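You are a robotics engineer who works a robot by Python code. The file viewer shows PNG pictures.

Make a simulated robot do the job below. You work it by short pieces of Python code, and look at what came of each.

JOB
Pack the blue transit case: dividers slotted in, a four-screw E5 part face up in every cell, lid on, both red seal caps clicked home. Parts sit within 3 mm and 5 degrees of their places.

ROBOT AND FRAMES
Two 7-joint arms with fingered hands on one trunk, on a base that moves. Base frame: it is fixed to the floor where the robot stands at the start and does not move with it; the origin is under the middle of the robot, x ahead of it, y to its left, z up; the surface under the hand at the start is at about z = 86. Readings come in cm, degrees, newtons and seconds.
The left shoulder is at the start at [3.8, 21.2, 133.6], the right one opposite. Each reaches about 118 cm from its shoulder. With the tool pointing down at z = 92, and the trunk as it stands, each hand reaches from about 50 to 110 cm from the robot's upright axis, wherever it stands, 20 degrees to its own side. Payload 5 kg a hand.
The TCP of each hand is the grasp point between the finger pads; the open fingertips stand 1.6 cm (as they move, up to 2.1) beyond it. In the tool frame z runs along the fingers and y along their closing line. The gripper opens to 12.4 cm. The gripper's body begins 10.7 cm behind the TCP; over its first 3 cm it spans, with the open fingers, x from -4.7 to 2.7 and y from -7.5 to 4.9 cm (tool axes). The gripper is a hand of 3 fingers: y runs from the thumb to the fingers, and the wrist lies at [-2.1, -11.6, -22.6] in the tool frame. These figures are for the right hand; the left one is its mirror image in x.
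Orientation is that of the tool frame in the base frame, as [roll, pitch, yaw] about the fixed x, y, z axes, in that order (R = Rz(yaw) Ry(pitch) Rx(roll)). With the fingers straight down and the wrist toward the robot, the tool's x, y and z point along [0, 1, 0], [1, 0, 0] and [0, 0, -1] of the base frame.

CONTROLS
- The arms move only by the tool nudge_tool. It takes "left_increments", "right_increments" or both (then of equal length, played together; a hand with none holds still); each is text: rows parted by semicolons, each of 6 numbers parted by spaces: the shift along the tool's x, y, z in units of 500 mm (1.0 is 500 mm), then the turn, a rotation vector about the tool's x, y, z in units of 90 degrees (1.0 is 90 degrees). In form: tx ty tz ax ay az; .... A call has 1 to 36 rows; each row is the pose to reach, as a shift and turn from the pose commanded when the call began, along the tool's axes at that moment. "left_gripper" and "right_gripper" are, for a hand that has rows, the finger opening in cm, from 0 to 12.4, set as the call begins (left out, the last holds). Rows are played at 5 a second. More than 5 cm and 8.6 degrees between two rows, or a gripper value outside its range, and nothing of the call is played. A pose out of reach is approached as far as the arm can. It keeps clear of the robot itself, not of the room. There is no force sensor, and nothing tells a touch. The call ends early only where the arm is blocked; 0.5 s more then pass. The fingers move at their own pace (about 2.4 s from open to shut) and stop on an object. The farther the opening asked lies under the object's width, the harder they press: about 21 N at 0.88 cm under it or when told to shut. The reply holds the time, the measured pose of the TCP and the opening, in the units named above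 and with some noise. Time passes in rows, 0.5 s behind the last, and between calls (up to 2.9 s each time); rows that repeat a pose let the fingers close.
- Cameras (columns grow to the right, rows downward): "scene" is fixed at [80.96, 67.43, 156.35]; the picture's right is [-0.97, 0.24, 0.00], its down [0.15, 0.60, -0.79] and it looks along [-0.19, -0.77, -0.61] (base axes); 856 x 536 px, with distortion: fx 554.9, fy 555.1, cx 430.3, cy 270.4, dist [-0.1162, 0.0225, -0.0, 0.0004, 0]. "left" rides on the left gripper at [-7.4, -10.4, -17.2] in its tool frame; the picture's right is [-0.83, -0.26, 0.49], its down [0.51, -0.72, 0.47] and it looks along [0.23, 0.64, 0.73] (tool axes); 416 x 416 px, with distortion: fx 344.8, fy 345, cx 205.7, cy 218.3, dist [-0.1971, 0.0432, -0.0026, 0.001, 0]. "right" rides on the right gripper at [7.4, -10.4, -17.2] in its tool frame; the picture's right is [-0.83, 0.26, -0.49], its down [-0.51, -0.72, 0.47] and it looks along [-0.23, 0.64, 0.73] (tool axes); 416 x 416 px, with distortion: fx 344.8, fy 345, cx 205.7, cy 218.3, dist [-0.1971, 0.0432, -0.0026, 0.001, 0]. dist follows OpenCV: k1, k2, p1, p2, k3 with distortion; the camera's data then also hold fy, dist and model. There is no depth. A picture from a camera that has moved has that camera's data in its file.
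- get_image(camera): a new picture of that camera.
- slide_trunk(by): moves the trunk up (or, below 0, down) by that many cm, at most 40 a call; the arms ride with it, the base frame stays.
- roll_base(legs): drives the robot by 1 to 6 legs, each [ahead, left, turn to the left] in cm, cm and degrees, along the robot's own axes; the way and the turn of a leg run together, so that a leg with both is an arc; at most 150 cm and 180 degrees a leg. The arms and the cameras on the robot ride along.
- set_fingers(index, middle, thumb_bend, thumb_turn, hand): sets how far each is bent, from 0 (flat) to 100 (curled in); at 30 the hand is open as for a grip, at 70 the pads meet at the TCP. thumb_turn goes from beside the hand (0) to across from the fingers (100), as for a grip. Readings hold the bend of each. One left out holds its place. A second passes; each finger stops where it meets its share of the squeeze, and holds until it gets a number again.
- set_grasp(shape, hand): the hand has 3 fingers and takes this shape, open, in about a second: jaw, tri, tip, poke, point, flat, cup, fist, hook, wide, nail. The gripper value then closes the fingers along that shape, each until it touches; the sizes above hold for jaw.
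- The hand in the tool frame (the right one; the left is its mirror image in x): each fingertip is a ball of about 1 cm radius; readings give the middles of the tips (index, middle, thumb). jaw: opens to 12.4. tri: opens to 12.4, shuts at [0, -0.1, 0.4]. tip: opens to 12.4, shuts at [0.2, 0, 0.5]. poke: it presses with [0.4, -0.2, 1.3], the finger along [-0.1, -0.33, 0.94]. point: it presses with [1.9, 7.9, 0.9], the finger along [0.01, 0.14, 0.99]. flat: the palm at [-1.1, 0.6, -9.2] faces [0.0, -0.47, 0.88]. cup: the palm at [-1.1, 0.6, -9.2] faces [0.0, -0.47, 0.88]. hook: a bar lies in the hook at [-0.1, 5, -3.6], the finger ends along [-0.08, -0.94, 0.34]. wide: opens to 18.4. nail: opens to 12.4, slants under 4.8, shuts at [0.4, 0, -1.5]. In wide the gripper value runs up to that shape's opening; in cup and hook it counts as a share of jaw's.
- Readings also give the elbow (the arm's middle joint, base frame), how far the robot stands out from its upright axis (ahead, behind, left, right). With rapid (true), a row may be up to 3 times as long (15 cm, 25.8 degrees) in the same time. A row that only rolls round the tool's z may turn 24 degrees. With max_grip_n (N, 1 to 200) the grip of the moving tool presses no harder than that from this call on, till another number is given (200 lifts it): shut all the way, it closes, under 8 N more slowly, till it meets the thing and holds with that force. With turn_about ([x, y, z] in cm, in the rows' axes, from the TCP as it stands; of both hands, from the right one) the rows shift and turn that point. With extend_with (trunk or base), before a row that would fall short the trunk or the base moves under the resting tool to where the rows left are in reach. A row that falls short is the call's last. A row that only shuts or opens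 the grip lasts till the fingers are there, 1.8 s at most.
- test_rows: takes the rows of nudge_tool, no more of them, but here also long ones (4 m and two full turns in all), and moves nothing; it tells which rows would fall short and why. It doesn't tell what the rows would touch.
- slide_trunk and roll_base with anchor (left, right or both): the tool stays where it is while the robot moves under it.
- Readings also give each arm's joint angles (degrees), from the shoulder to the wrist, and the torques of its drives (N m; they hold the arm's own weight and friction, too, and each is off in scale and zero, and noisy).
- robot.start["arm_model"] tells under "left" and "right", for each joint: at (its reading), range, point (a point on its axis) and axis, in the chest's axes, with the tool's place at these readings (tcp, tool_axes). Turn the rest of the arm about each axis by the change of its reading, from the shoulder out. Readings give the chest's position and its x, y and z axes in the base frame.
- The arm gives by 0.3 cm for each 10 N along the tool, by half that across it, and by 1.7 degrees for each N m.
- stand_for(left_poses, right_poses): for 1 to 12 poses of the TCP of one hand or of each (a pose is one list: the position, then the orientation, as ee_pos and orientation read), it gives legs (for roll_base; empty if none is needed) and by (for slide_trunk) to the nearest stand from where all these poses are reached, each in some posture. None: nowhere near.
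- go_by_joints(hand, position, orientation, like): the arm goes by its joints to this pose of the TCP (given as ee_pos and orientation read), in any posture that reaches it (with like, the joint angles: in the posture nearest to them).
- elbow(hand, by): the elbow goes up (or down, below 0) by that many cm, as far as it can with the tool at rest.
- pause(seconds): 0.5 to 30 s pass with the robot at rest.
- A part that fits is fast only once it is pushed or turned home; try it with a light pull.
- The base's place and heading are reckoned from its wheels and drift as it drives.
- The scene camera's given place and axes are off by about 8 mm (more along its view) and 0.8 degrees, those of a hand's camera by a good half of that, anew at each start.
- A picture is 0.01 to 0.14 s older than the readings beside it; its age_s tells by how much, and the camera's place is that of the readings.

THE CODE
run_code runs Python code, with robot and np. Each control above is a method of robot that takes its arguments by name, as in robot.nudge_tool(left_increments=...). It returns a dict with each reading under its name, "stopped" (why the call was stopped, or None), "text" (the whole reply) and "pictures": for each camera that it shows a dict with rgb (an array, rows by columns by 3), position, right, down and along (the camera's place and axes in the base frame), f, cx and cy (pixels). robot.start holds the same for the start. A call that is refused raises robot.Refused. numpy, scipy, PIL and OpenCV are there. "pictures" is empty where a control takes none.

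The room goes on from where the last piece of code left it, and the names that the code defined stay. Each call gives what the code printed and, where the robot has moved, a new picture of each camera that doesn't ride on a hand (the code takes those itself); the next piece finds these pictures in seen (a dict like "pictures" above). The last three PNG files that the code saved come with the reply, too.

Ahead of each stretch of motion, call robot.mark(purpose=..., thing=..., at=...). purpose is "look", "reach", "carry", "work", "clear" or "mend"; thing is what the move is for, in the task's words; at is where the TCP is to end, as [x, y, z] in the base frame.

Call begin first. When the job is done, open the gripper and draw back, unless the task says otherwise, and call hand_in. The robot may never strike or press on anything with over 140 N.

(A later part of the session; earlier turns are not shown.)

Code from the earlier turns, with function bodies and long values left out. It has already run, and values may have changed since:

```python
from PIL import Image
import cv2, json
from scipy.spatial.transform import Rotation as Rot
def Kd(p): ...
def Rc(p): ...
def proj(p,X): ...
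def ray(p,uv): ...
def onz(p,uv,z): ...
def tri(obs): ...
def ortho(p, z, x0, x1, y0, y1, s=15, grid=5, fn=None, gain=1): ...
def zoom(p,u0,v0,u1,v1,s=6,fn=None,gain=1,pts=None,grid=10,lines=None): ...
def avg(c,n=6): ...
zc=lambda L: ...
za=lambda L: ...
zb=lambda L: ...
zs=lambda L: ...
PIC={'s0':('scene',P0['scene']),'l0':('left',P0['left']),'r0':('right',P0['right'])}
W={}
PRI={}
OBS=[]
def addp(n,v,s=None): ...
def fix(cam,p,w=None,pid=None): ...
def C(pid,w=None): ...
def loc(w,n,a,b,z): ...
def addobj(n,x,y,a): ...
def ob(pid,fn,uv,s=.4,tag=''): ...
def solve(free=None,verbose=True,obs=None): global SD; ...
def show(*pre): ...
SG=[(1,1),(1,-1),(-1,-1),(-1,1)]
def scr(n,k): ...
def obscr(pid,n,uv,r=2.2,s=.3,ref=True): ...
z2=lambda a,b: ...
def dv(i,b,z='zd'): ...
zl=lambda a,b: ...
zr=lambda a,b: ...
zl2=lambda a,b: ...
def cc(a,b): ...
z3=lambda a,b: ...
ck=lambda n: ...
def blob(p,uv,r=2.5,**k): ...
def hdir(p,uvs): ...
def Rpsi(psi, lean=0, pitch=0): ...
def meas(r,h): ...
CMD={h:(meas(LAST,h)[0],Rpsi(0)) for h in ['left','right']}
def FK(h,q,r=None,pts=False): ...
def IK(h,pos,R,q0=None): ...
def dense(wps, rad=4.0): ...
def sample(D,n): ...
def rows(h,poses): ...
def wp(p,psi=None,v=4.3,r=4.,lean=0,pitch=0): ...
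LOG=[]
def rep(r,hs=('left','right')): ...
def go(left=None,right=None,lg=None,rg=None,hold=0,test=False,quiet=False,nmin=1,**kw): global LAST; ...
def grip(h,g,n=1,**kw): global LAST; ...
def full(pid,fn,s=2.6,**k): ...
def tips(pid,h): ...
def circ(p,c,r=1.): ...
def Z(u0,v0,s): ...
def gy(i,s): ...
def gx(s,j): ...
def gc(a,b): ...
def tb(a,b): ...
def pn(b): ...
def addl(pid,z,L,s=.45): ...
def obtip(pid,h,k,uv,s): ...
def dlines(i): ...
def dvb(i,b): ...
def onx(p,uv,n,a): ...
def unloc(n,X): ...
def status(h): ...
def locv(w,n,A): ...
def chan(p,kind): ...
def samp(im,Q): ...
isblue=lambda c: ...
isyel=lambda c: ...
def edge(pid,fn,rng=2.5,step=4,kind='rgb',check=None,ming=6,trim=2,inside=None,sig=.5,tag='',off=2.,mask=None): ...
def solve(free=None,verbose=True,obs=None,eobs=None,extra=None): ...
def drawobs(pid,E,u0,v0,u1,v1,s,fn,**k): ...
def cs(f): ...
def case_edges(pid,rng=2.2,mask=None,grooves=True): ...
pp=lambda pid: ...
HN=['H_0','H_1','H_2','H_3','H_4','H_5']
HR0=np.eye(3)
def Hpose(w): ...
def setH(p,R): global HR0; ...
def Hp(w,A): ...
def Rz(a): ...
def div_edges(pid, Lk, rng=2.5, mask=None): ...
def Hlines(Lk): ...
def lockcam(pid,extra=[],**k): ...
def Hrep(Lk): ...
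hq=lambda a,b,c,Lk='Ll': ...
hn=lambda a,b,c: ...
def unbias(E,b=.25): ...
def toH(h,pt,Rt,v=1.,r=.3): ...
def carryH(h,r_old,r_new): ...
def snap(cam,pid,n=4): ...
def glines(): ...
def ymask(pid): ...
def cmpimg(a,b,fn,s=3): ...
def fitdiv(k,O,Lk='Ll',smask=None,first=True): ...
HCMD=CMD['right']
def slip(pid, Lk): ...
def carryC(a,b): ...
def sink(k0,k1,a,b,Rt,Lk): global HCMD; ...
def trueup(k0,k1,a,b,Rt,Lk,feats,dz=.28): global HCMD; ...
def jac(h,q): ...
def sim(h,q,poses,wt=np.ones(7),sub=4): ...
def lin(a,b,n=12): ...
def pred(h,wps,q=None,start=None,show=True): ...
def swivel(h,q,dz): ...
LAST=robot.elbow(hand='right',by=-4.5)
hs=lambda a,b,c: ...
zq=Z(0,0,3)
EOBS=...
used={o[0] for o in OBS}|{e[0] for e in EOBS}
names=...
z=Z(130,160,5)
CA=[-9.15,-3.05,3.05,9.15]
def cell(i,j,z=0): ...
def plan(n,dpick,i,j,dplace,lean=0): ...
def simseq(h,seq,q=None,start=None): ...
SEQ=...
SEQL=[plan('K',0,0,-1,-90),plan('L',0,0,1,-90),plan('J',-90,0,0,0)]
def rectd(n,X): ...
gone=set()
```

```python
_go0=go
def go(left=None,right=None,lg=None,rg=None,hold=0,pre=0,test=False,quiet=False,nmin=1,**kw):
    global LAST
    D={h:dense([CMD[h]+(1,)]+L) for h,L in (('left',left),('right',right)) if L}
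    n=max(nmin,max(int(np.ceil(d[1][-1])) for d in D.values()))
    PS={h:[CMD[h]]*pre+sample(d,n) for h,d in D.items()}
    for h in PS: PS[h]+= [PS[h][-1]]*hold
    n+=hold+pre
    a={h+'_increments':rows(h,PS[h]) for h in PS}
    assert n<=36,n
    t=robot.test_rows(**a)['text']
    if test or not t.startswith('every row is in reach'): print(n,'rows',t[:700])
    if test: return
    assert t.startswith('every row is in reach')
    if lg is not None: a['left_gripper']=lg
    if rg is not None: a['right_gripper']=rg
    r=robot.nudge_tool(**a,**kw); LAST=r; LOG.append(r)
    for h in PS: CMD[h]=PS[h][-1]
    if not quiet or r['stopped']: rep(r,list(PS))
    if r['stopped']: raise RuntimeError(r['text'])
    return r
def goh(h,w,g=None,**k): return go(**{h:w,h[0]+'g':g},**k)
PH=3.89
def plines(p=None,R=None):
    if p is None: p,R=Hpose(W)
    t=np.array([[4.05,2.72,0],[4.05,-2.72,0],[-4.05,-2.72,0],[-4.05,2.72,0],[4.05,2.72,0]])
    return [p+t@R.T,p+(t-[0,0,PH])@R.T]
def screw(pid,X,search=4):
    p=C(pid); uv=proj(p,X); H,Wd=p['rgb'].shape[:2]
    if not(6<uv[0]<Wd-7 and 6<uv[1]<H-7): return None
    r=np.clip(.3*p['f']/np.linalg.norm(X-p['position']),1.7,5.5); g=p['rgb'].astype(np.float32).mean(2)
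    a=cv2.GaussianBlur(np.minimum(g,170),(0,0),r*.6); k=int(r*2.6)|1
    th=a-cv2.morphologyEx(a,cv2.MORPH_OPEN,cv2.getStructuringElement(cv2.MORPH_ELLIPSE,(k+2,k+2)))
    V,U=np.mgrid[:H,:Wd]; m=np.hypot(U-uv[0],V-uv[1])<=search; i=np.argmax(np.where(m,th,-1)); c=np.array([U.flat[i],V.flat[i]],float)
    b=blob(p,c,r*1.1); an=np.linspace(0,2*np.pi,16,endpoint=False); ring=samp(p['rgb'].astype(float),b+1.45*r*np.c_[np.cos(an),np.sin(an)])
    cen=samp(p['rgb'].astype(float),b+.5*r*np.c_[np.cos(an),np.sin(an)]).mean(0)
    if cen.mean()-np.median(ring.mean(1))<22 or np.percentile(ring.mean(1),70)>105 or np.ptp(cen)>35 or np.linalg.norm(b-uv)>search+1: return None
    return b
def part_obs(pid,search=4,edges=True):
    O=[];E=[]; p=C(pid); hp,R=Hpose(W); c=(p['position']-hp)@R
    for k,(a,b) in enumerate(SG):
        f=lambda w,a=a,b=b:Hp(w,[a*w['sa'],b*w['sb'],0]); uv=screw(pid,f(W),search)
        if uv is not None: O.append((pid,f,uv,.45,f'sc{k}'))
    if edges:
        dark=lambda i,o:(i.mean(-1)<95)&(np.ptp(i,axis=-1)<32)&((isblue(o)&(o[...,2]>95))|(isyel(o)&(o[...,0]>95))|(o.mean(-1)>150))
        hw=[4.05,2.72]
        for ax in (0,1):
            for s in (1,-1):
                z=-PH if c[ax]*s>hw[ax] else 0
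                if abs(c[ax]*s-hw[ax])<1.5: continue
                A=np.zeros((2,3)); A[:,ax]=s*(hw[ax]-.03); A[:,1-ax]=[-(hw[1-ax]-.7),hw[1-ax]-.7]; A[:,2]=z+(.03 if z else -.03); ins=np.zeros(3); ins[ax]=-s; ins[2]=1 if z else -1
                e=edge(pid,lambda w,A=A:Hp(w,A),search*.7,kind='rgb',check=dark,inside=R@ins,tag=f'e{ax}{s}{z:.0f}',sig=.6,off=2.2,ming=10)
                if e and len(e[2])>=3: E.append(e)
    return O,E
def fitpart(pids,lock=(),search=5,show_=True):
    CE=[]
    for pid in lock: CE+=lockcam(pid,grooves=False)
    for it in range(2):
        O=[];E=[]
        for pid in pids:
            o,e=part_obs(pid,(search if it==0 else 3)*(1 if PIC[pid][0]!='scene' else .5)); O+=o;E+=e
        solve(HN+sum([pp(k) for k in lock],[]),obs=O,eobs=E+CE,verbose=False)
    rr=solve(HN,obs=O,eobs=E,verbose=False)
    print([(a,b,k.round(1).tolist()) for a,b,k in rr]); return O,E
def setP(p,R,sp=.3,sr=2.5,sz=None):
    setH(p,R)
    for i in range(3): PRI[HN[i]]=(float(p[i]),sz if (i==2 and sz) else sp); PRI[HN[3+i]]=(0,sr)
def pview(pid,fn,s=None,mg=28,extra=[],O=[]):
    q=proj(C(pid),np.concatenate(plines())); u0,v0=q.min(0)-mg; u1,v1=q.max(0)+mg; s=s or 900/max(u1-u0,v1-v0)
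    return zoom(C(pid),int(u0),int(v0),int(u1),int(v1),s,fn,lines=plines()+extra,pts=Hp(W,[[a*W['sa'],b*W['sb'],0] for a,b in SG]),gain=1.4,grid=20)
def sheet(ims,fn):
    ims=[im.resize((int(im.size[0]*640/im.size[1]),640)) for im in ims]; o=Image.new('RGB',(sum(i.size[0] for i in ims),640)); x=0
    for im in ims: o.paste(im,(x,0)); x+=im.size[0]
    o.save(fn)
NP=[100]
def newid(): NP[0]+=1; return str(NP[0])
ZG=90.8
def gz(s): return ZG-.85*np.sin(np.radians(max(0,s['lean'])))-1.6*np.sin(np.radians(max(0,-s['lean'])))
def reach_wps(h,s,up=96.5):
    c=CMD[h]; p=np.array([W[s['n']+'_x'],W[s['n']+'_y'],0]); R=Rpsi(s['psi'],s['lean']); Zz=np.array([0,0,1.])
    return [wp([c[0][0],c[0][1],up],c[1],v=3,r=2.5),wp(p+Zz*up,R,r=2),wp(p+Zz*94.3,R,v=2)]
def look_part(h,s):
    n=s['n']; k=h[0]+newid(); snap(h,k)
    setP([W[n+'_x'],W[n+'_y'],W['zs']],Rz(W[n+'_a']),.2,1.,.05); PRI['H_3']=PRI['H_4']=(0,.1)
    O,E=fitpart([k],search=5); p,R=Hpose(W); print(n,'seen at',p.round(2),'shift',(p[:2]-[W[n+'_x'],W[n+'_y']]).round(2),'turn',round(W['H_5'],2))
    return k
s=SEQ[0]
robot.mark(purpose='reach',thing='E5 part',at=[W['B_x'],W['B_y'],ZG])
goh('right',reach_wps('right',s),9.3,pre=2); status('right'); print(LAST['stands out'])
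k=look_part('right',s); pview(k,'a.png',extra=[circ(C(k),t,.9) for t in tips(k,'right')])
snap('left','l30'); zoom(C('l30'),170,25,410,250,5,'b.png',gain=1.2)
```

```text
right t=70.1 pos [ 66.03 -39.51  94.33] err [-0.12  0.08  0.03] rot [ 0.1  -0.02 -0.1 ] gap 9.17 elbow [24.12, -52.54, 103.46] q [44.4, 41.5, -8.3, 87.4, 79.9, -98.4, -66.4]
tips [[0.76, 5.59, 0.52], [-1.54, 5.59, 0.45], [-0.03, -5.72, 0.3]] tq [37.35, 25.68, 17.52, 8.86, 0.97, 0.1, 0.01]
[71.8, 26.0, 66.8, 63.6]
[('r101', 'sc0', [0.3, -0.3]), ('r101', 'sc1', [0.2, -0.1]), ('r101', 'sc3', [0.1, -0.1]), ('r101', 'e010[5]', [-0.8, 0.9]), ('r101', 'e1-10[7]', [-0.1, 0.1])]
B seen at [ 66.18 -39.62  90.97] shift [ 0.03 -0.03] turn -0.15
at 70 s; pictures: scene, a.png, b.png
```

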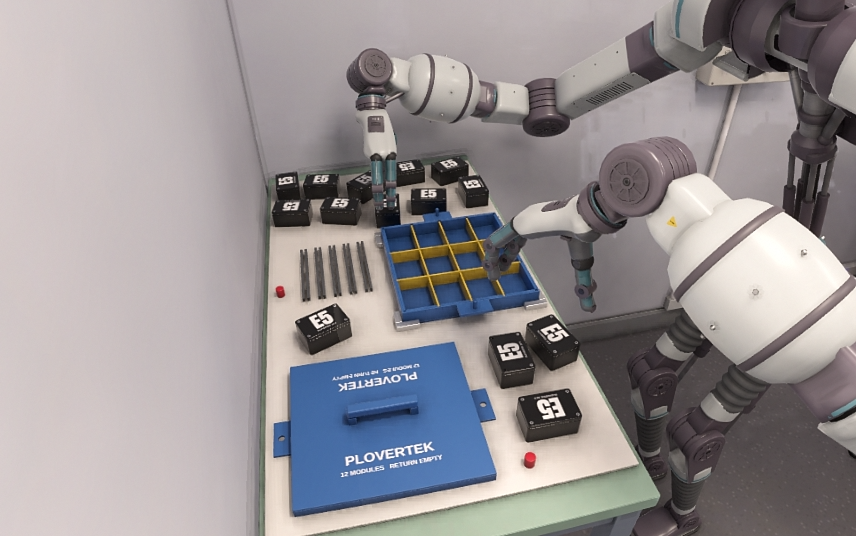

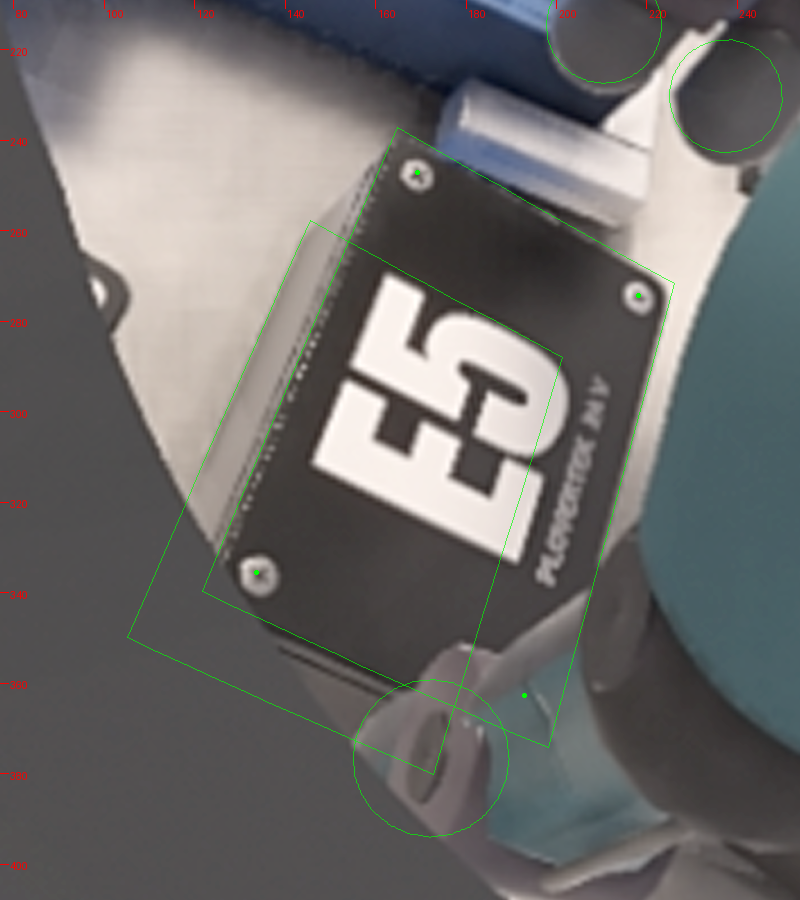

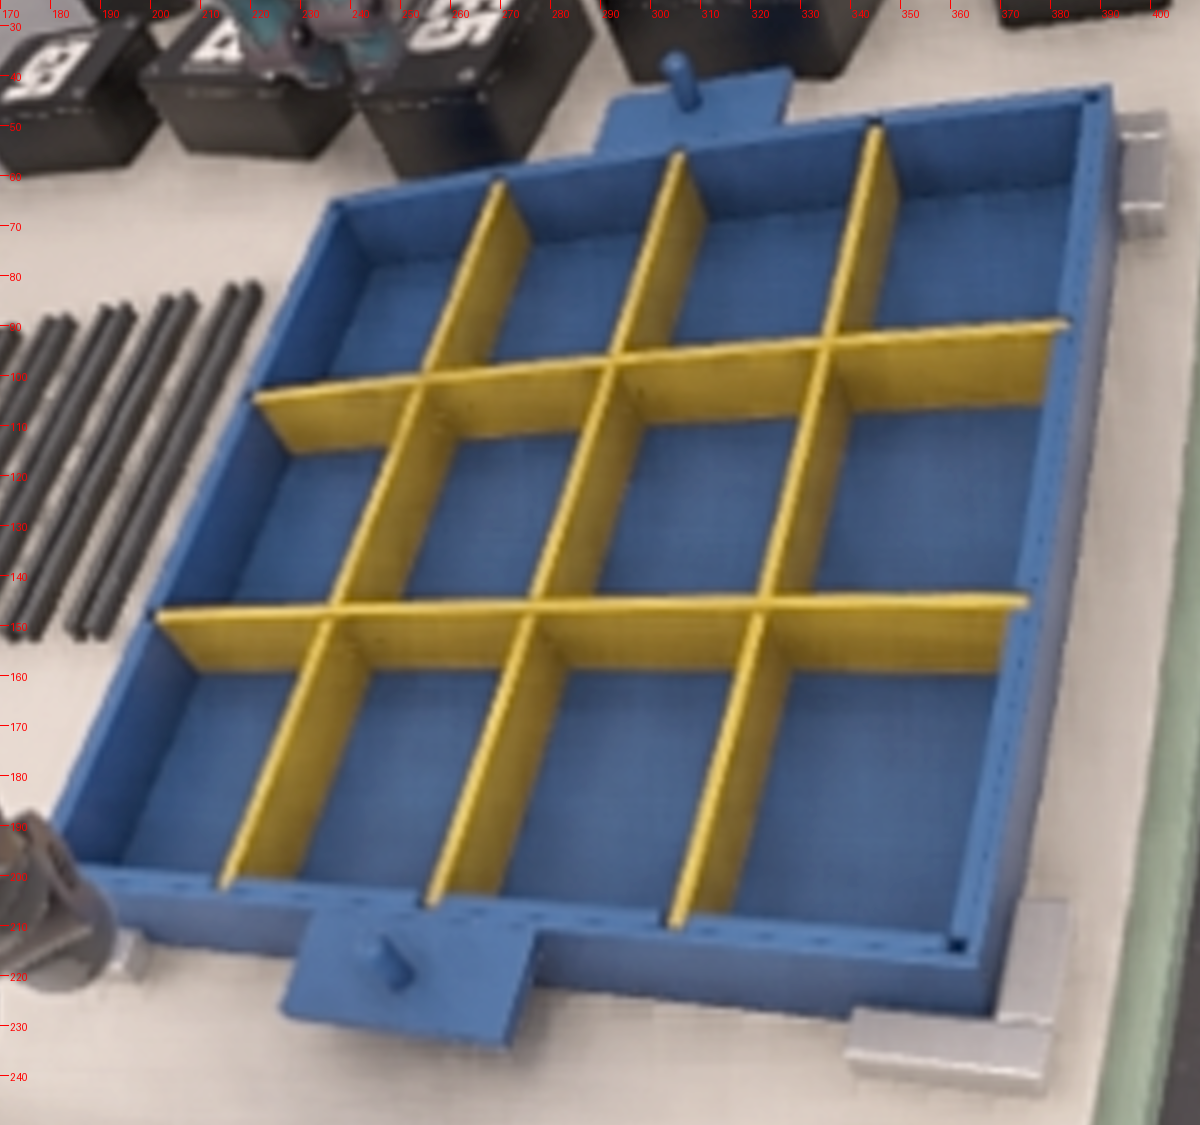

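```python
PN=['H_0','H_1','H_2','H_3','H_4','H_5']
def grasp(h,s,F=15):
    n=s['n']; p,R=Hpose(W); p=np.r_[(p[:2]+[W[n+'_x'],W[n+'_y']])/2,gz(s)]
    goh(h,[wp(p+[0,0,1.5],s['psi'],lean=s['lean'],v=1.1,r=.3),wp(p,s['psi'],lean=s['lean'],v=1.)],None if abs(LAST[h+'_finger_gap']-s['w']-1.2)<.45 else s['w']+1.2)
    assert abs(LAST[h+'_ee_pos'][2]-p[2])<.3
    grip(h,0,max_grip_n=F)
    k=h[0]+newid(); snap(h,k); setP([p[0],p[1],W['zs']],Rz(W[n+'_a']),.25,2.,.06); PRI['H_3']=PRI['H_4']=(0,.7)
    fitpart([k],search=6); hp,R=Hpose(W); print('in grip: shift',(hp-[p[0],p[1],W['zs']]).round(2),'turn',[round(W[k_],2) for k_ in PN[3:]])
    s['k0']=k; return k
def carry(h,s,lock=True):
    global HCMD
    HCMD=CMD[h]; c=CMD[h]; hp,R=Hpose(W)
    Rt=Rz(s['psi2']-s['psi']+W[s['n']+'_a']); s['Rt']=Rt
    t=toH(h,cell(*s['cell'],W['zc']+.6+PH),Rt)
    robot.mark(purpose='carry',thing='E5 part',at=list(cell(*s['cell'],91.6)))
    d=t[0]-c[0]; d[2]=0; d/=np.linalg.norm(d)
    w=[wp(c[0]+[0,0,2],c[1],v=1.6,r=.5),wp([c[0][0],c[0][1],97.6],c[1],v=3,r=2.),wp([t[0][0],t[0][1],97.4],t[1],r=1.8),wp(t[0],t[1],v=2)]
    goh(h,w); return remeasure(h,s)
def remeasure(h,s):
    o='left' if h=='right' else 'right'; i=newid(); k=h[0]+i; snap(h,k); snap(o,o[0]+i); snap('scene','s'+i)
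    E=case_edges(k,grooves=False); print('case edge points',sum(len(e[2]) for e in E)); lockcam(k,grooves=False); carryC(s['k0'],k); p,R=Hpose(W); setP(p,R,.25,2.)
    pids=[k,'s'+i]; lock=[k]
    if s.get('other',True): pids.append(o[0]+i); lock.append(o[0]+i)
    fitpart(pids,lock,search=5); s['k0']=k
    p,R=Hpose(W); b=Hp(W,[0,0,-PH]); print('bottom middle vs cell',(unloc('case',b)-[CA[s['cell'][0]],s['cell'][1]*8.8,0]).round(2),'rot err',np.degrees(Rot.from_matrix(R@s['Rt'].T).as_rotvec()).round(2),'sd',[round(float(SD[n]),2) for n in PN])
    cl=[locv(W,'case',[[CA[s['cell'][0]]+a*2.9,s['cell'][1]*8.8+b_*4.25,89.9] for a,b_ in SG+SG[:1]])]
    sheet([pview(q,None,extra=cl,mg=28 if q[0]!='s' else 14) for q in pids],'a.png')
s=SEQ[0]; k=grasp('right',s); pview(k,'b.png')
assert 7.4<LAST['right_finger_gap']<8.4
carry('right',s)
```

```text
right t=71.3 pos [ 65.96 -39.73  90.77] err [-0.2  -0.13 -0.03] rot [ 0.08 -0.11 -0.1 ] gap 9.17 elbow [22.95, -52.05, 102.35] q [42.8, 40.8, -8.8, 85.6, 78.8, -96.2, -69.0]
right t=72.6 pos [ 65.96 -39.75  90.77] err [-0.2  -0.15 -0.03] rot [-0.02 -0.1  -0.1 ] gap 7.63 elbow [22.95, -52.05, 102.35] q [42.8, 40.8, -8.8, 85.6, 78.7, -96.2, -69.0]
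tips [[0.81, 4.82, 0.49], [-1.51, 4.87, 0.58], [-0.04, -4.82, 0.44]] [45.0, 45.0, 46.0, 100.0]
[('r102', 'sc0', [-0.0, 0.1]), ('r102', 'sc3', [0.0, -0.0])]
in grip: shift [-0.09  0.02  0.  ] turn [0.14, 0.0, 0.41]
right t=75.7 pos [53.76 -8.65 94.44] err [-0.17 -0.08 -0.05] rot [0.04 0.02 0.21] gap 7.64 elbow [23.75, -42.46, 95.88] q [39.4, 27.9, -23.2, 116.8, 68.3, -96.3, -40.6]
case edge points 104
[('r103', 'sc0', [0.1, 0.1]), ('r103', 'sc3', [-0.3, -0.1]), ('l103', 'sc0', [0.1, -0.1]), ('l103', 'sc2', [-0.1, 0.1]), ('l103', 'sc3', [-0.6, -0.1])]
bottom middle vs cell [-1.000e-02  0.000e+00  9.056e+01] rot err [ 0.35 -0.55  0.07] sd [0.02, 0.02, 0.04, 0.49, 1.05, 0.28]
at 76 s; pictures: scene, b.png, a.png
```

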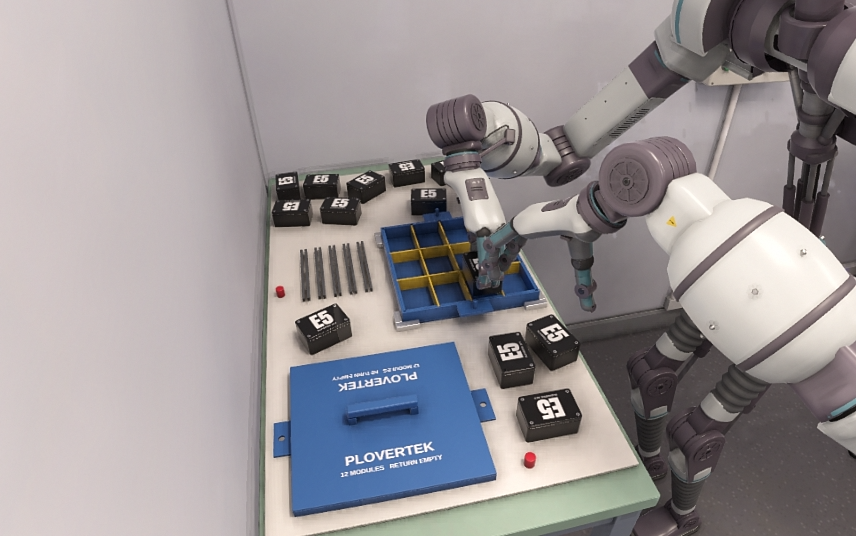

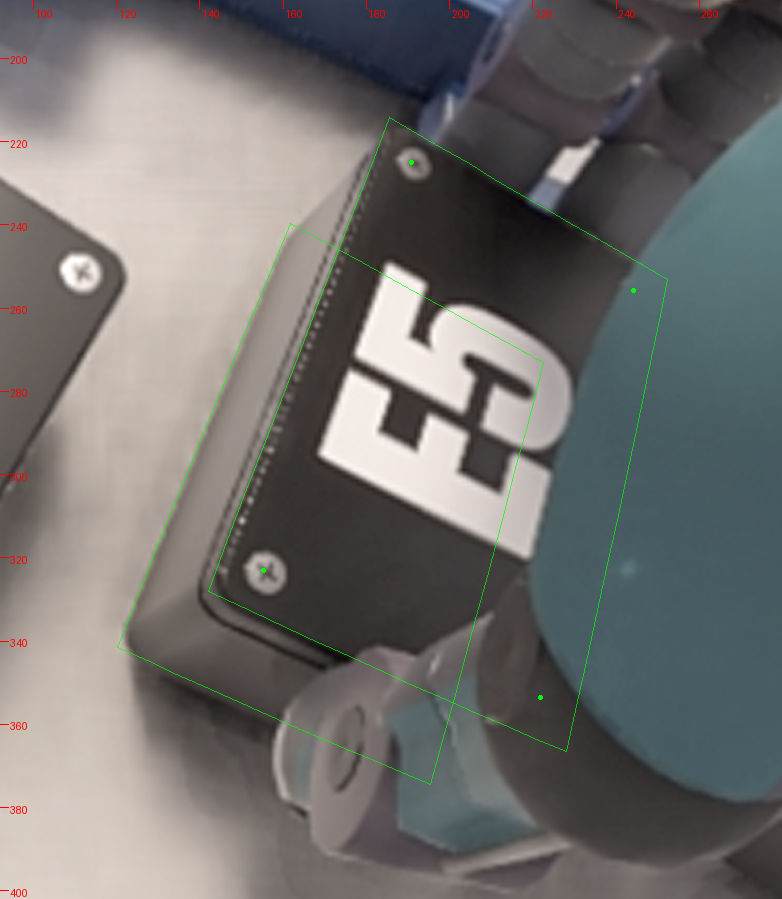

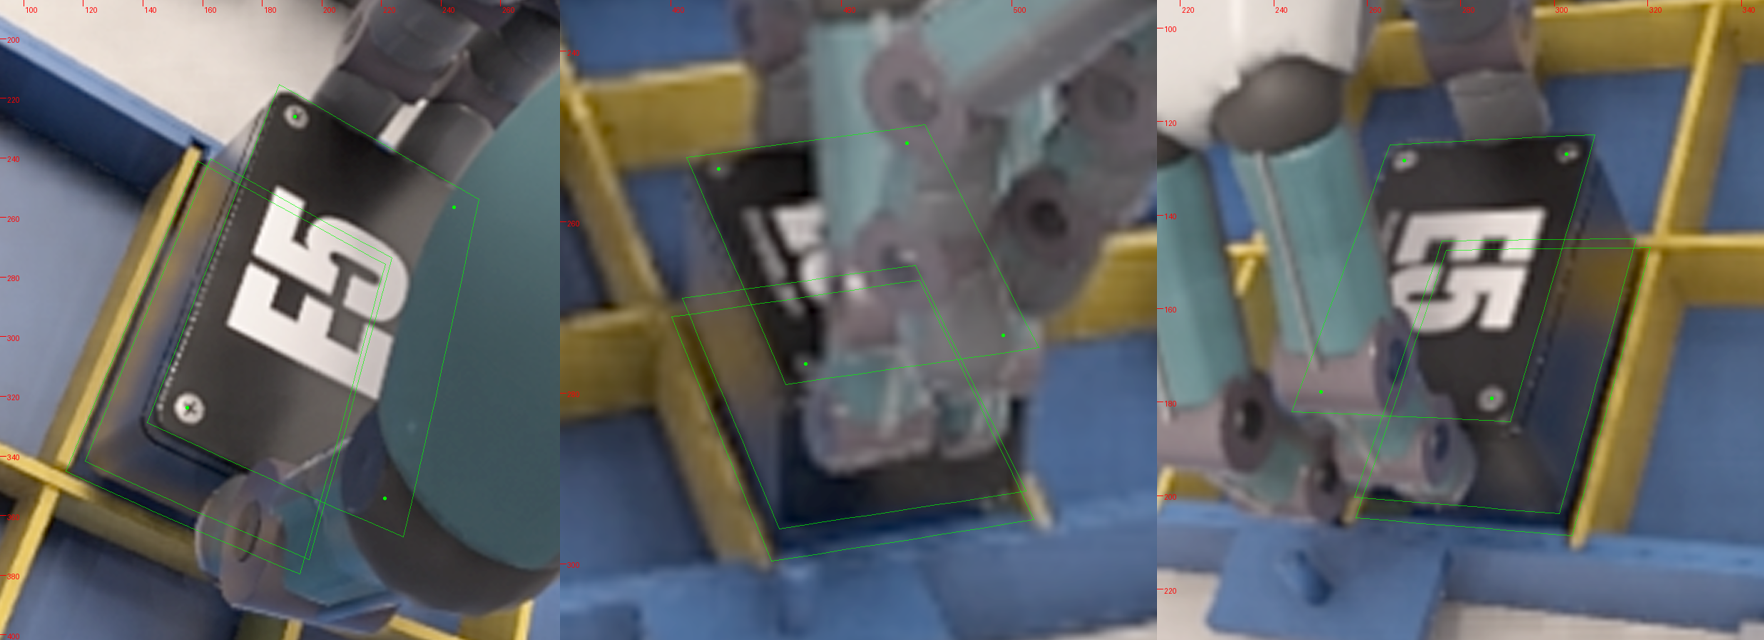

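```python
def put(h,s,zobs,gain=1.):
    # zobs: top of whatever lies under the fingertips
    global HCMD
    HCMD=CMD[h]; hp,R=Hpose(W); rv=Rot.from_matrix(s['Rt']@R.T).as_rotvec(); rv[:2]*=.5; Rt=Rot.from_rotvec(rv).as_matrix()@R
    mid=hp+R@[0,0,-PH*.85]; tgt=cell(*s['cell'],mid[2]-.25); top=tgt-Rt@[0,0,-PH*.85]
    w1=toH(h,top,Rt,v=.6,r=.1)
    tz=(np.array(LAST[h+'_fingertips'])@w1[1].T)[:,2].min()
    zend=max(zobs+1.0-tz, w1[0][2]-(top[2]-(W['zf']+PH))+.02)
    w2=wp([w1[0][0],w1[0][1],zend],w1[1],v=.9)
    print('left to fall',round(top[2]-(w1[0][2]-zend)-W['zf']-PH,2))
    goh(h,[w1,w2]); status(h)
    k=h[0]+newid(); snap(h,k); carryC(s['k0'],k); p,R=Hpose(W); O,E=part_obs(k,6,False)
    d=[(proj(C(k),o[1](W))-o[2]).round(1).tolist() for o in O]; print('screw shift in hand picture',d); pview(k,'a.png')
    return abs(LAST[h+'_ee_pos'][2]-zend)<.3 and len(d)>0 and np.abs(d).max()<2.5
ok=put('right',s,W['zc']); print(ok)
```

```text
left to fall 0.43
right t=76.8 pos [53.73 -8.69 91.66] err [-0.23 -0.13 -0.1 ] rot [ 0.21 -0.15  0.28] gap 7.64 elbow [22.4, -42.26, 95.15] q [37.7, 28.1, -23.9, 115.2, 67.1, -94.1, -42.8]
tips [[0.81, 4.82, 0.49], [-1.51, 4.87, 0.58], [0.09, -4.91, 0.43]] tq [32.77, 9.57, 15.36, 10.26, 0.94, 0.7, -0.07]
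screw shift in hand picture [[0.0, 0.1], [-0.2, -0.1]]
True
at 77 s; pictures: scene, a.png
```

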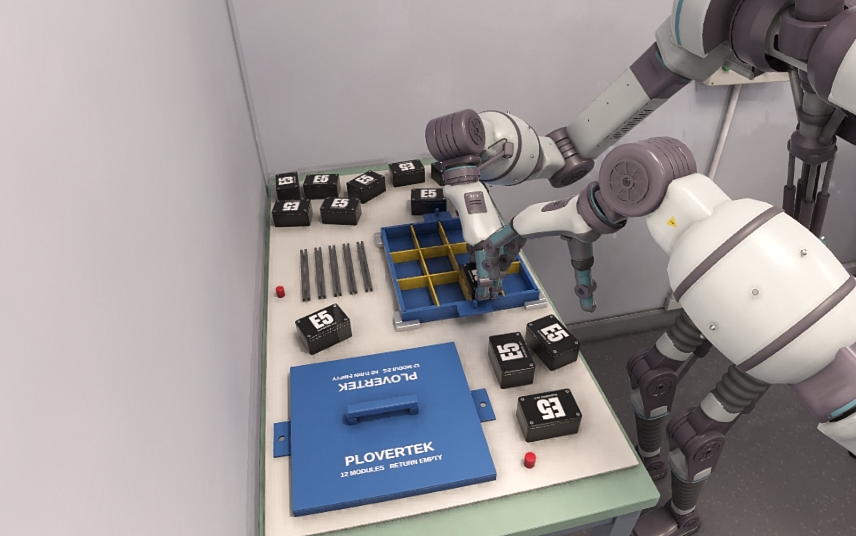

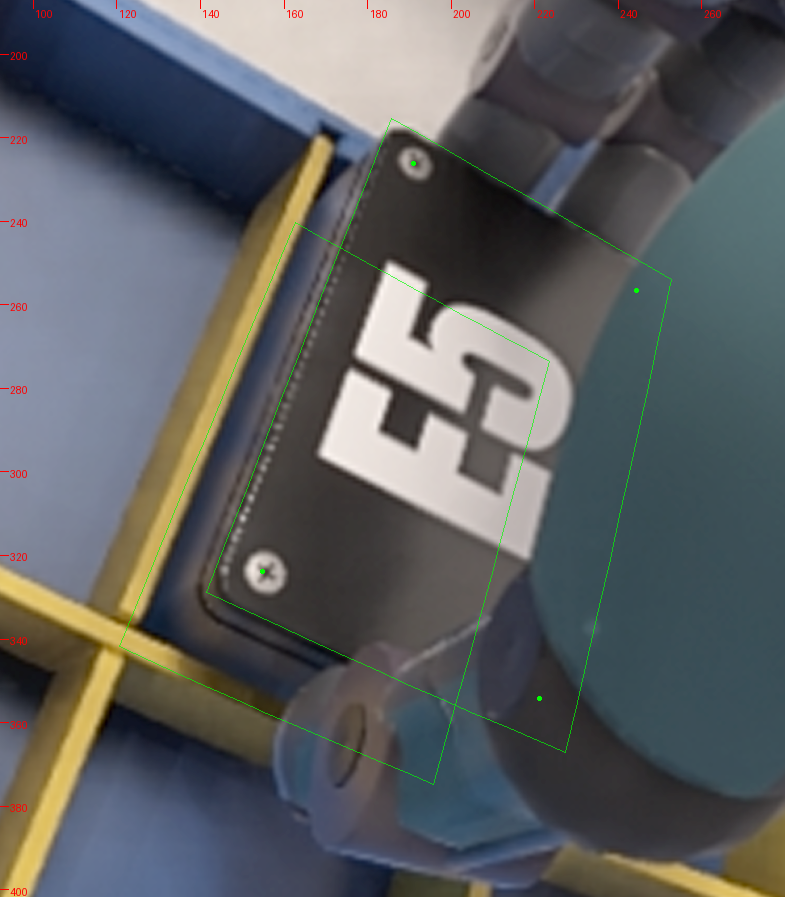

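```python
def nextpart(h,s0,s1,rel=None):
    robot.mark(purpose='reach',thing='E5 part',at=[W[s1['n']+'_x'],W[s1['n']+'_y'],ZG])
    w=reach_wps(h,s1,96.3); pred(h,w)
    goh(h,w,rel or s0['w']+.7,pre=2); print(LAST['stands out'])
    k=look_part(h,s1); pview(k,'b.png',extra=[circ(C(k),t,.9) for t in tips(k,h)])
def caseview(fn,cam='left'):
    k=cam[0]+newid(); snap(cam,k); q=proj(C(k),locv(W,'case',[[a*13,b*17,90] for a,b in SG])); u0,v0=np.maximum(q.min(0)-8,0); u1,v1=np.minimum(q.max(0)+8,PIC[k][1]['rgb'].shape[1::-1])
    zoom(C(k),int(u0),int(v0),int(u1),int(v1),1000/max(u1-u0,v1-v0),fn,gain=1.3,grid=20); return k
nextpart('right',SEQ[0],SEQ[1]); k=caseview('a.png'); lockcam(k,grooves=False)
def seated(pids,i,j):
    setP(cell(i,j,W['zf']+PH),Rz(W['case_a']+90),.25,2.); O=[]
    for pid in pids: O+=part_obs(pid,3 if PIC[pid][0]!='scene' else 2,False)[0]
    solve(HN,obs=O,eobs=[],verbose=False); p,R=Hpose(W)
    print((i,j),len(O),'screws; off',(unloc('case',p)-[CA[i],j*8.8,0]).round(2),'rot',np.round([W[n] for n in PN[3:]],1),'sd z',round(SD['H_2'],2))
sv=(dict((n,W[n]) for n in PN),HR0.copy())
snap('scene','s30'); seated([k,'s30'],1,1)
W.update(sv[0]); HR0=sv[1]
```

```text
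right 14 rows; q end [ 57.  37. -12.  70.  73. -94. -66.] margins [105.  51. 123.  27.  89.  18. 106.] elbow end [ 32. -49. 107.] y -50..-42 zmin 95; wrist end [ 74. -54. 117.] xmax 74 ymin -54 err 0.0
right t=81.3 pos [ 76.44 -42.3   94.44] err [-0.1  -0.03  0.14] rot [0.03 0.09 0.33] gap 8.87 elbow [31.77, -49.41, 106.42] q [56.8, 37.1, -12.3, 69.5, 73.1, -93.7, -66.3]
[82.2, 26.0, 66.8, 63.6]
[('r105', 'sc2', [0.0, 0.1]), ('r105', 'sc3', [-0.0, -0.1]), ('r105', 'e110[21]', [-0.0, 0.1])]
C seen at [ 76.54 -42.24  90.95] shift [0.   0.04] turn -0.14
(1, 1) 7 screws; off [ 3.000e-02 -6.000e-02  9.133e+01] rot [0.1 0.3 0.2] sd z 0.06
at 81 s; pictures: scene, b.png, a.png
```

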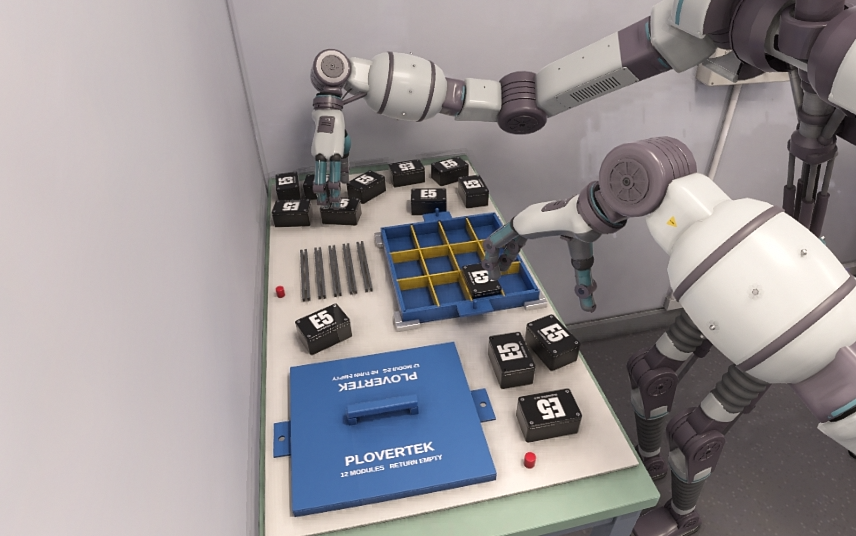

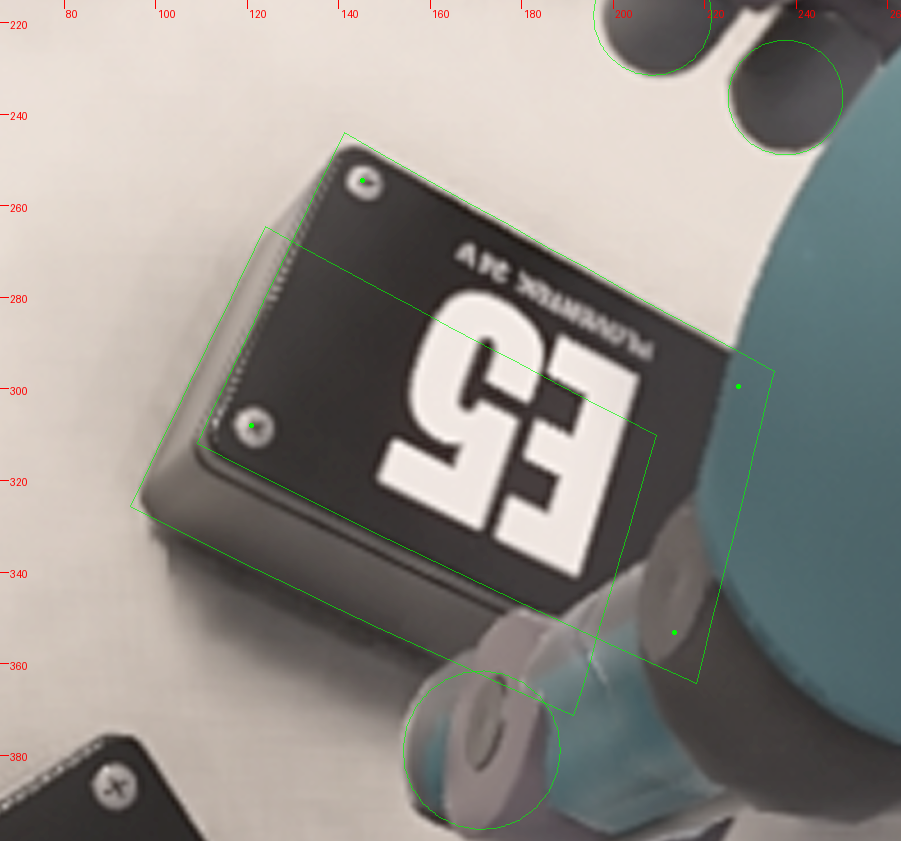

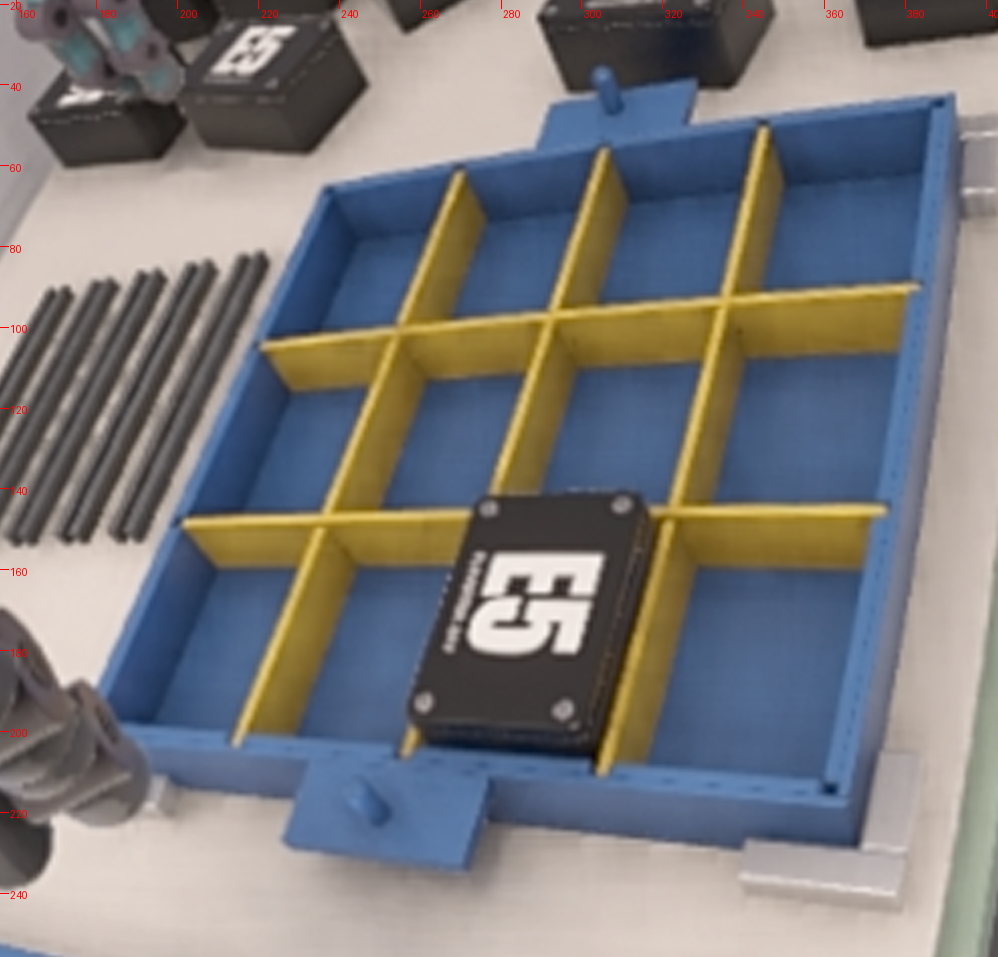

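```python
np.set_printoptions(suppress=True)
s=SEQ[1]; k=grasp('right',s)
assert abs(LAST['right_finger_gap']-s['w']+.4)<.45
carry('right',s)
```

```text
right t=82.6 pos [ 76.5  -42.37  90.88] err [-0.04 -0.11  0.08] rot [ 0.   -0.    0.33] gap 6.62 elbow [31.22, -48.73, 105.73] q [55.4, 36.3, -12.6, 67.4, 72.4, -91.3, -68.8]
right t=83.9 pos [ 76.49 -42.37  90.87] err [-0.05 -0.11  0.07] rot [-0.09  0.03  0.33] gap 5.01 elbow [31.22, -48.73, 105.73] q [55.4, 36.3, -12.7, 67.5, 72.4, -91.4, -68.7]
tips [[0.94, 3.37, 0.51], [-1.53, 3.51, 0.53], [-0.08, -3.69, 0.36]] [55.0, 54.0, 54.0, 100.0]
[('r107', 'sc2', [-0.0, 0.1]), ('r107', 'sc3', [0.0, -0.1]), ('r107', 'e110[7]', [-0.0, 0.1])]
in grip: shift [ 0.01  0.05 -0.  ] turn [-0.16, -0.07, 0.13]
right t=87.2 pos [65.88 -9.03 94.56] err [-0.1  -0.16  0.06] rot [0.08 0.13 0.04] gap 5.0 elbow [24.78, -32.74, 92.04] q [39.0, 15.5, -25.7, 117.2, 6.7, -97.8, 31.1]
case edge points 89
[('r108', 'sc2', [-0.1, -0.1]), ('r108', 'sc3', [0.1, -0.2]), ('r108', 'e110[8]', [-0.0, 0.0]), ('s108', 'sc0', [0.1, 0.0]), ('s108', 'sc1', [0.1, 0.2]), ('s108', 'sc2', [0.0, -0.1]), ('s108', 'sc3', [-0.2, -0.3]), ('l108', 'sc0', [-0.5, 0.1]), ('l108', 'sc2', [-0.0, -0.2]), ('l108', 'sc3', [3.5, 0.0])]
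bottom middle vs cell [-0.14  0.   90.65] rot err [-0.12 -0.09 -1.15] sd [0.03, 0.02, 0.04, 0.51, 0.53, 0.3]
at 87 s; pictures: scene, a.png
```

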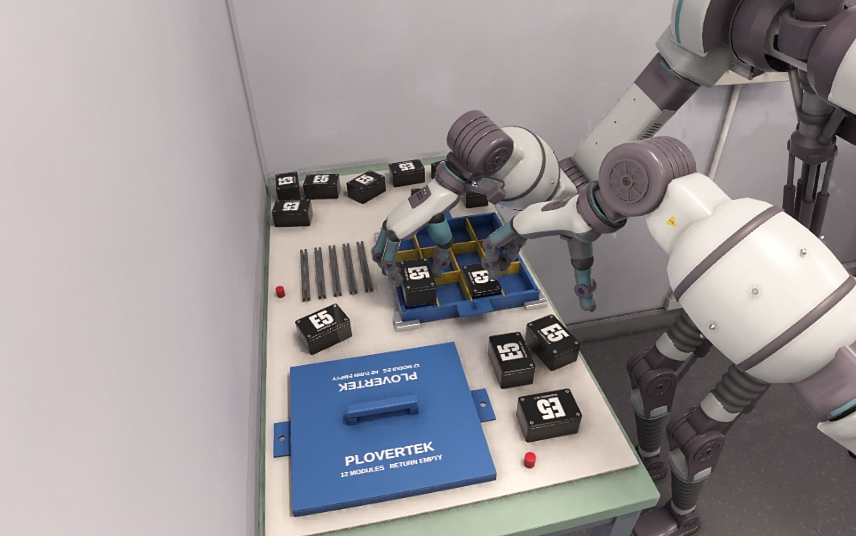

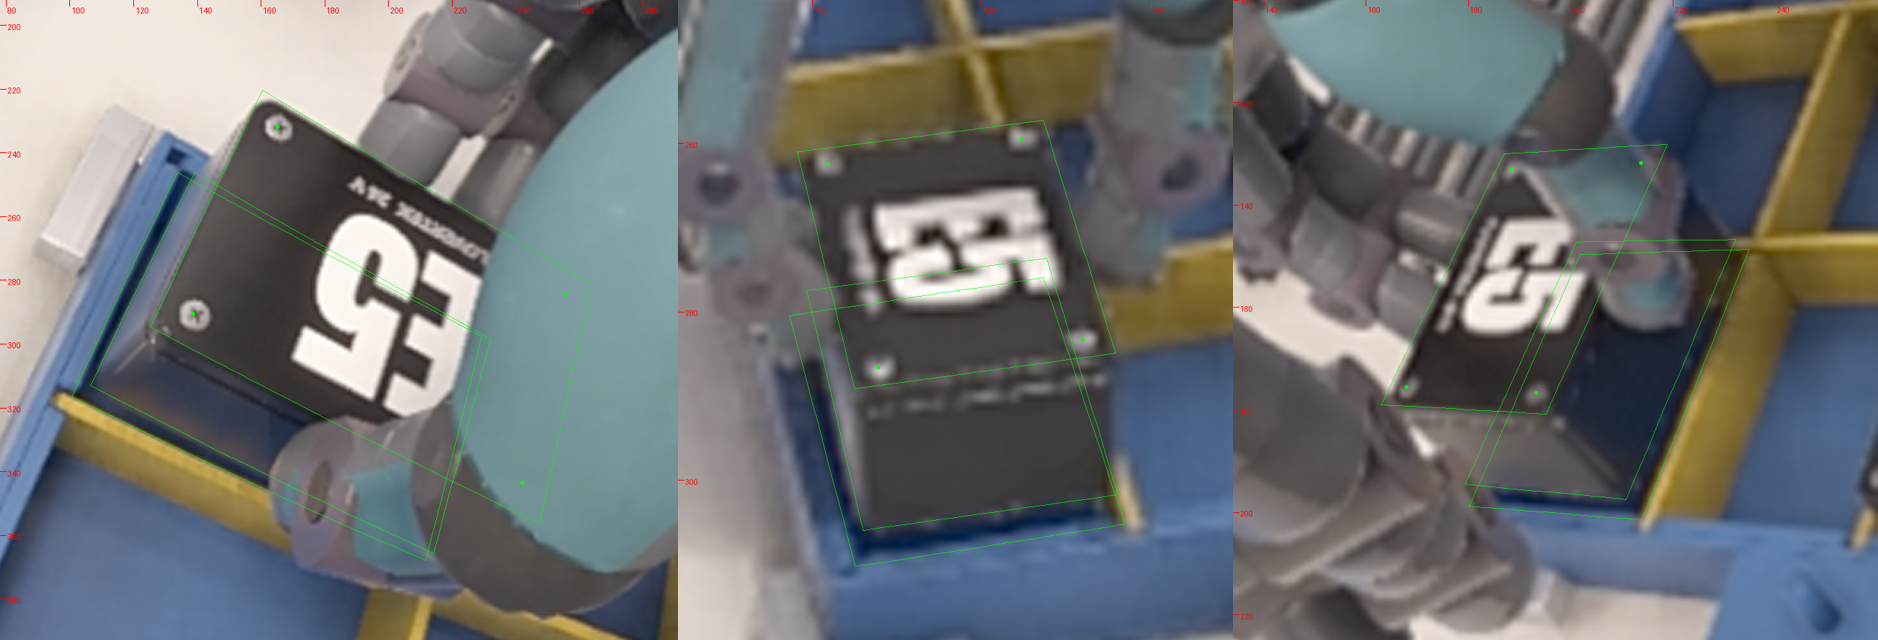

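```python
def nextpart(h,s0,s1,rel=None):
    robot.mark(purpose='reach',thing='E5 part',at=[W[s1['n']+'_x'],W[s1['n']+'_y'],ZG])
    w=reach_wps(h,s1,96.3); pred(h,w)
    goh(h,w,rel or max(s0['w']+.7,s1['w']+1.1),pre=2); print(LAST['stands out'])
    k=look_part(h,s1); pview(k,'b.png',extra=[circ(C(k),t,.9) for t in tips(k,h)])
def check(cells,cam='left'):
    global HR0
    sv=(dict((n,W[n]) for n in PN),HR0.copy()); k=caseview('a.png',cam); lockcam(k,grooves=False); sk='s'+newid(); snap('scene',sk)
    for c in cells: seated([k,sk],*c)
    W.update(sv[0]); HR0=sv[1]
ok=put('right',s,W['zc']); print(ok)
if ok: nextpart('right',SEQ[1],SEQ[2]); check([(3,1)])
```

```text
left to fall 0.4
right t=88.5 pos [66.04 -8.85 91.52] err [-0.08  0.02 -0.13] rot [-0.08  0.08  0.08] gap 5.0 elbow [23.31, -32.79, 91.5] q [37.1, 16.0, -26.1, 115.5, 6.7, -94.0, 30.4]
tips [[0.94, 3.37, 0.51], [-1.51, 3.44, 0.48], [0.1, -3.52, 0.32]] tq [34.33, 3.28, 10.49, 10.84, -0.38, 0.82, -0.07]
screw shift in hand picture [[-1.1, -1.4], [0.1, -1.0]]
True
right 12 rows; q end [ 16.  34.   9. 126.  25. -90.  24.] margins [ 82.  39. 121.  16. 139.  15. 142.] elbow end [  7. -49.  95.] y -49..-33 zmin 92; wrist end [ 45. -40. 117.] xmax 55 ymin -40 err 0.0
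right t=93.0 pos [ 56.26 -41.01  94.37] err [-0.04 -0.13  0.07] rot [ 0.22  0.05 -0.02] gap 9.22 elbow [7.17, -48.89, 94.2] q [15.8, 34.6, 9.1, 126.4, 25.5, -90.4, 24.2]
[65.0, 26.0, 66.8, 57.6]
[('r110', 'sc0', [0.0, 0.1]), ('r110', 'sc1', [-0.0, 0.0]), ('r110', 'sc3', [-0.2, 0.4]), ('r110', 'e010[13]', [-0.3, 0.1]), ('r110', 'e0-1-4[9]', [-0.4, 0.1]), ('r110', 'e1-10[9]', [0.0, 0.0])]
A seen at [ 56.27 -40.82  91.11] shift [-0.03  0.06] turn 0.03
(3, 1) 8 screws; off [-0.01 -0.01 91.42] rot [-0.5 -1.9  1.1] sd z 0.06
at 93 s; pictures: scene, b.png, a.png
```

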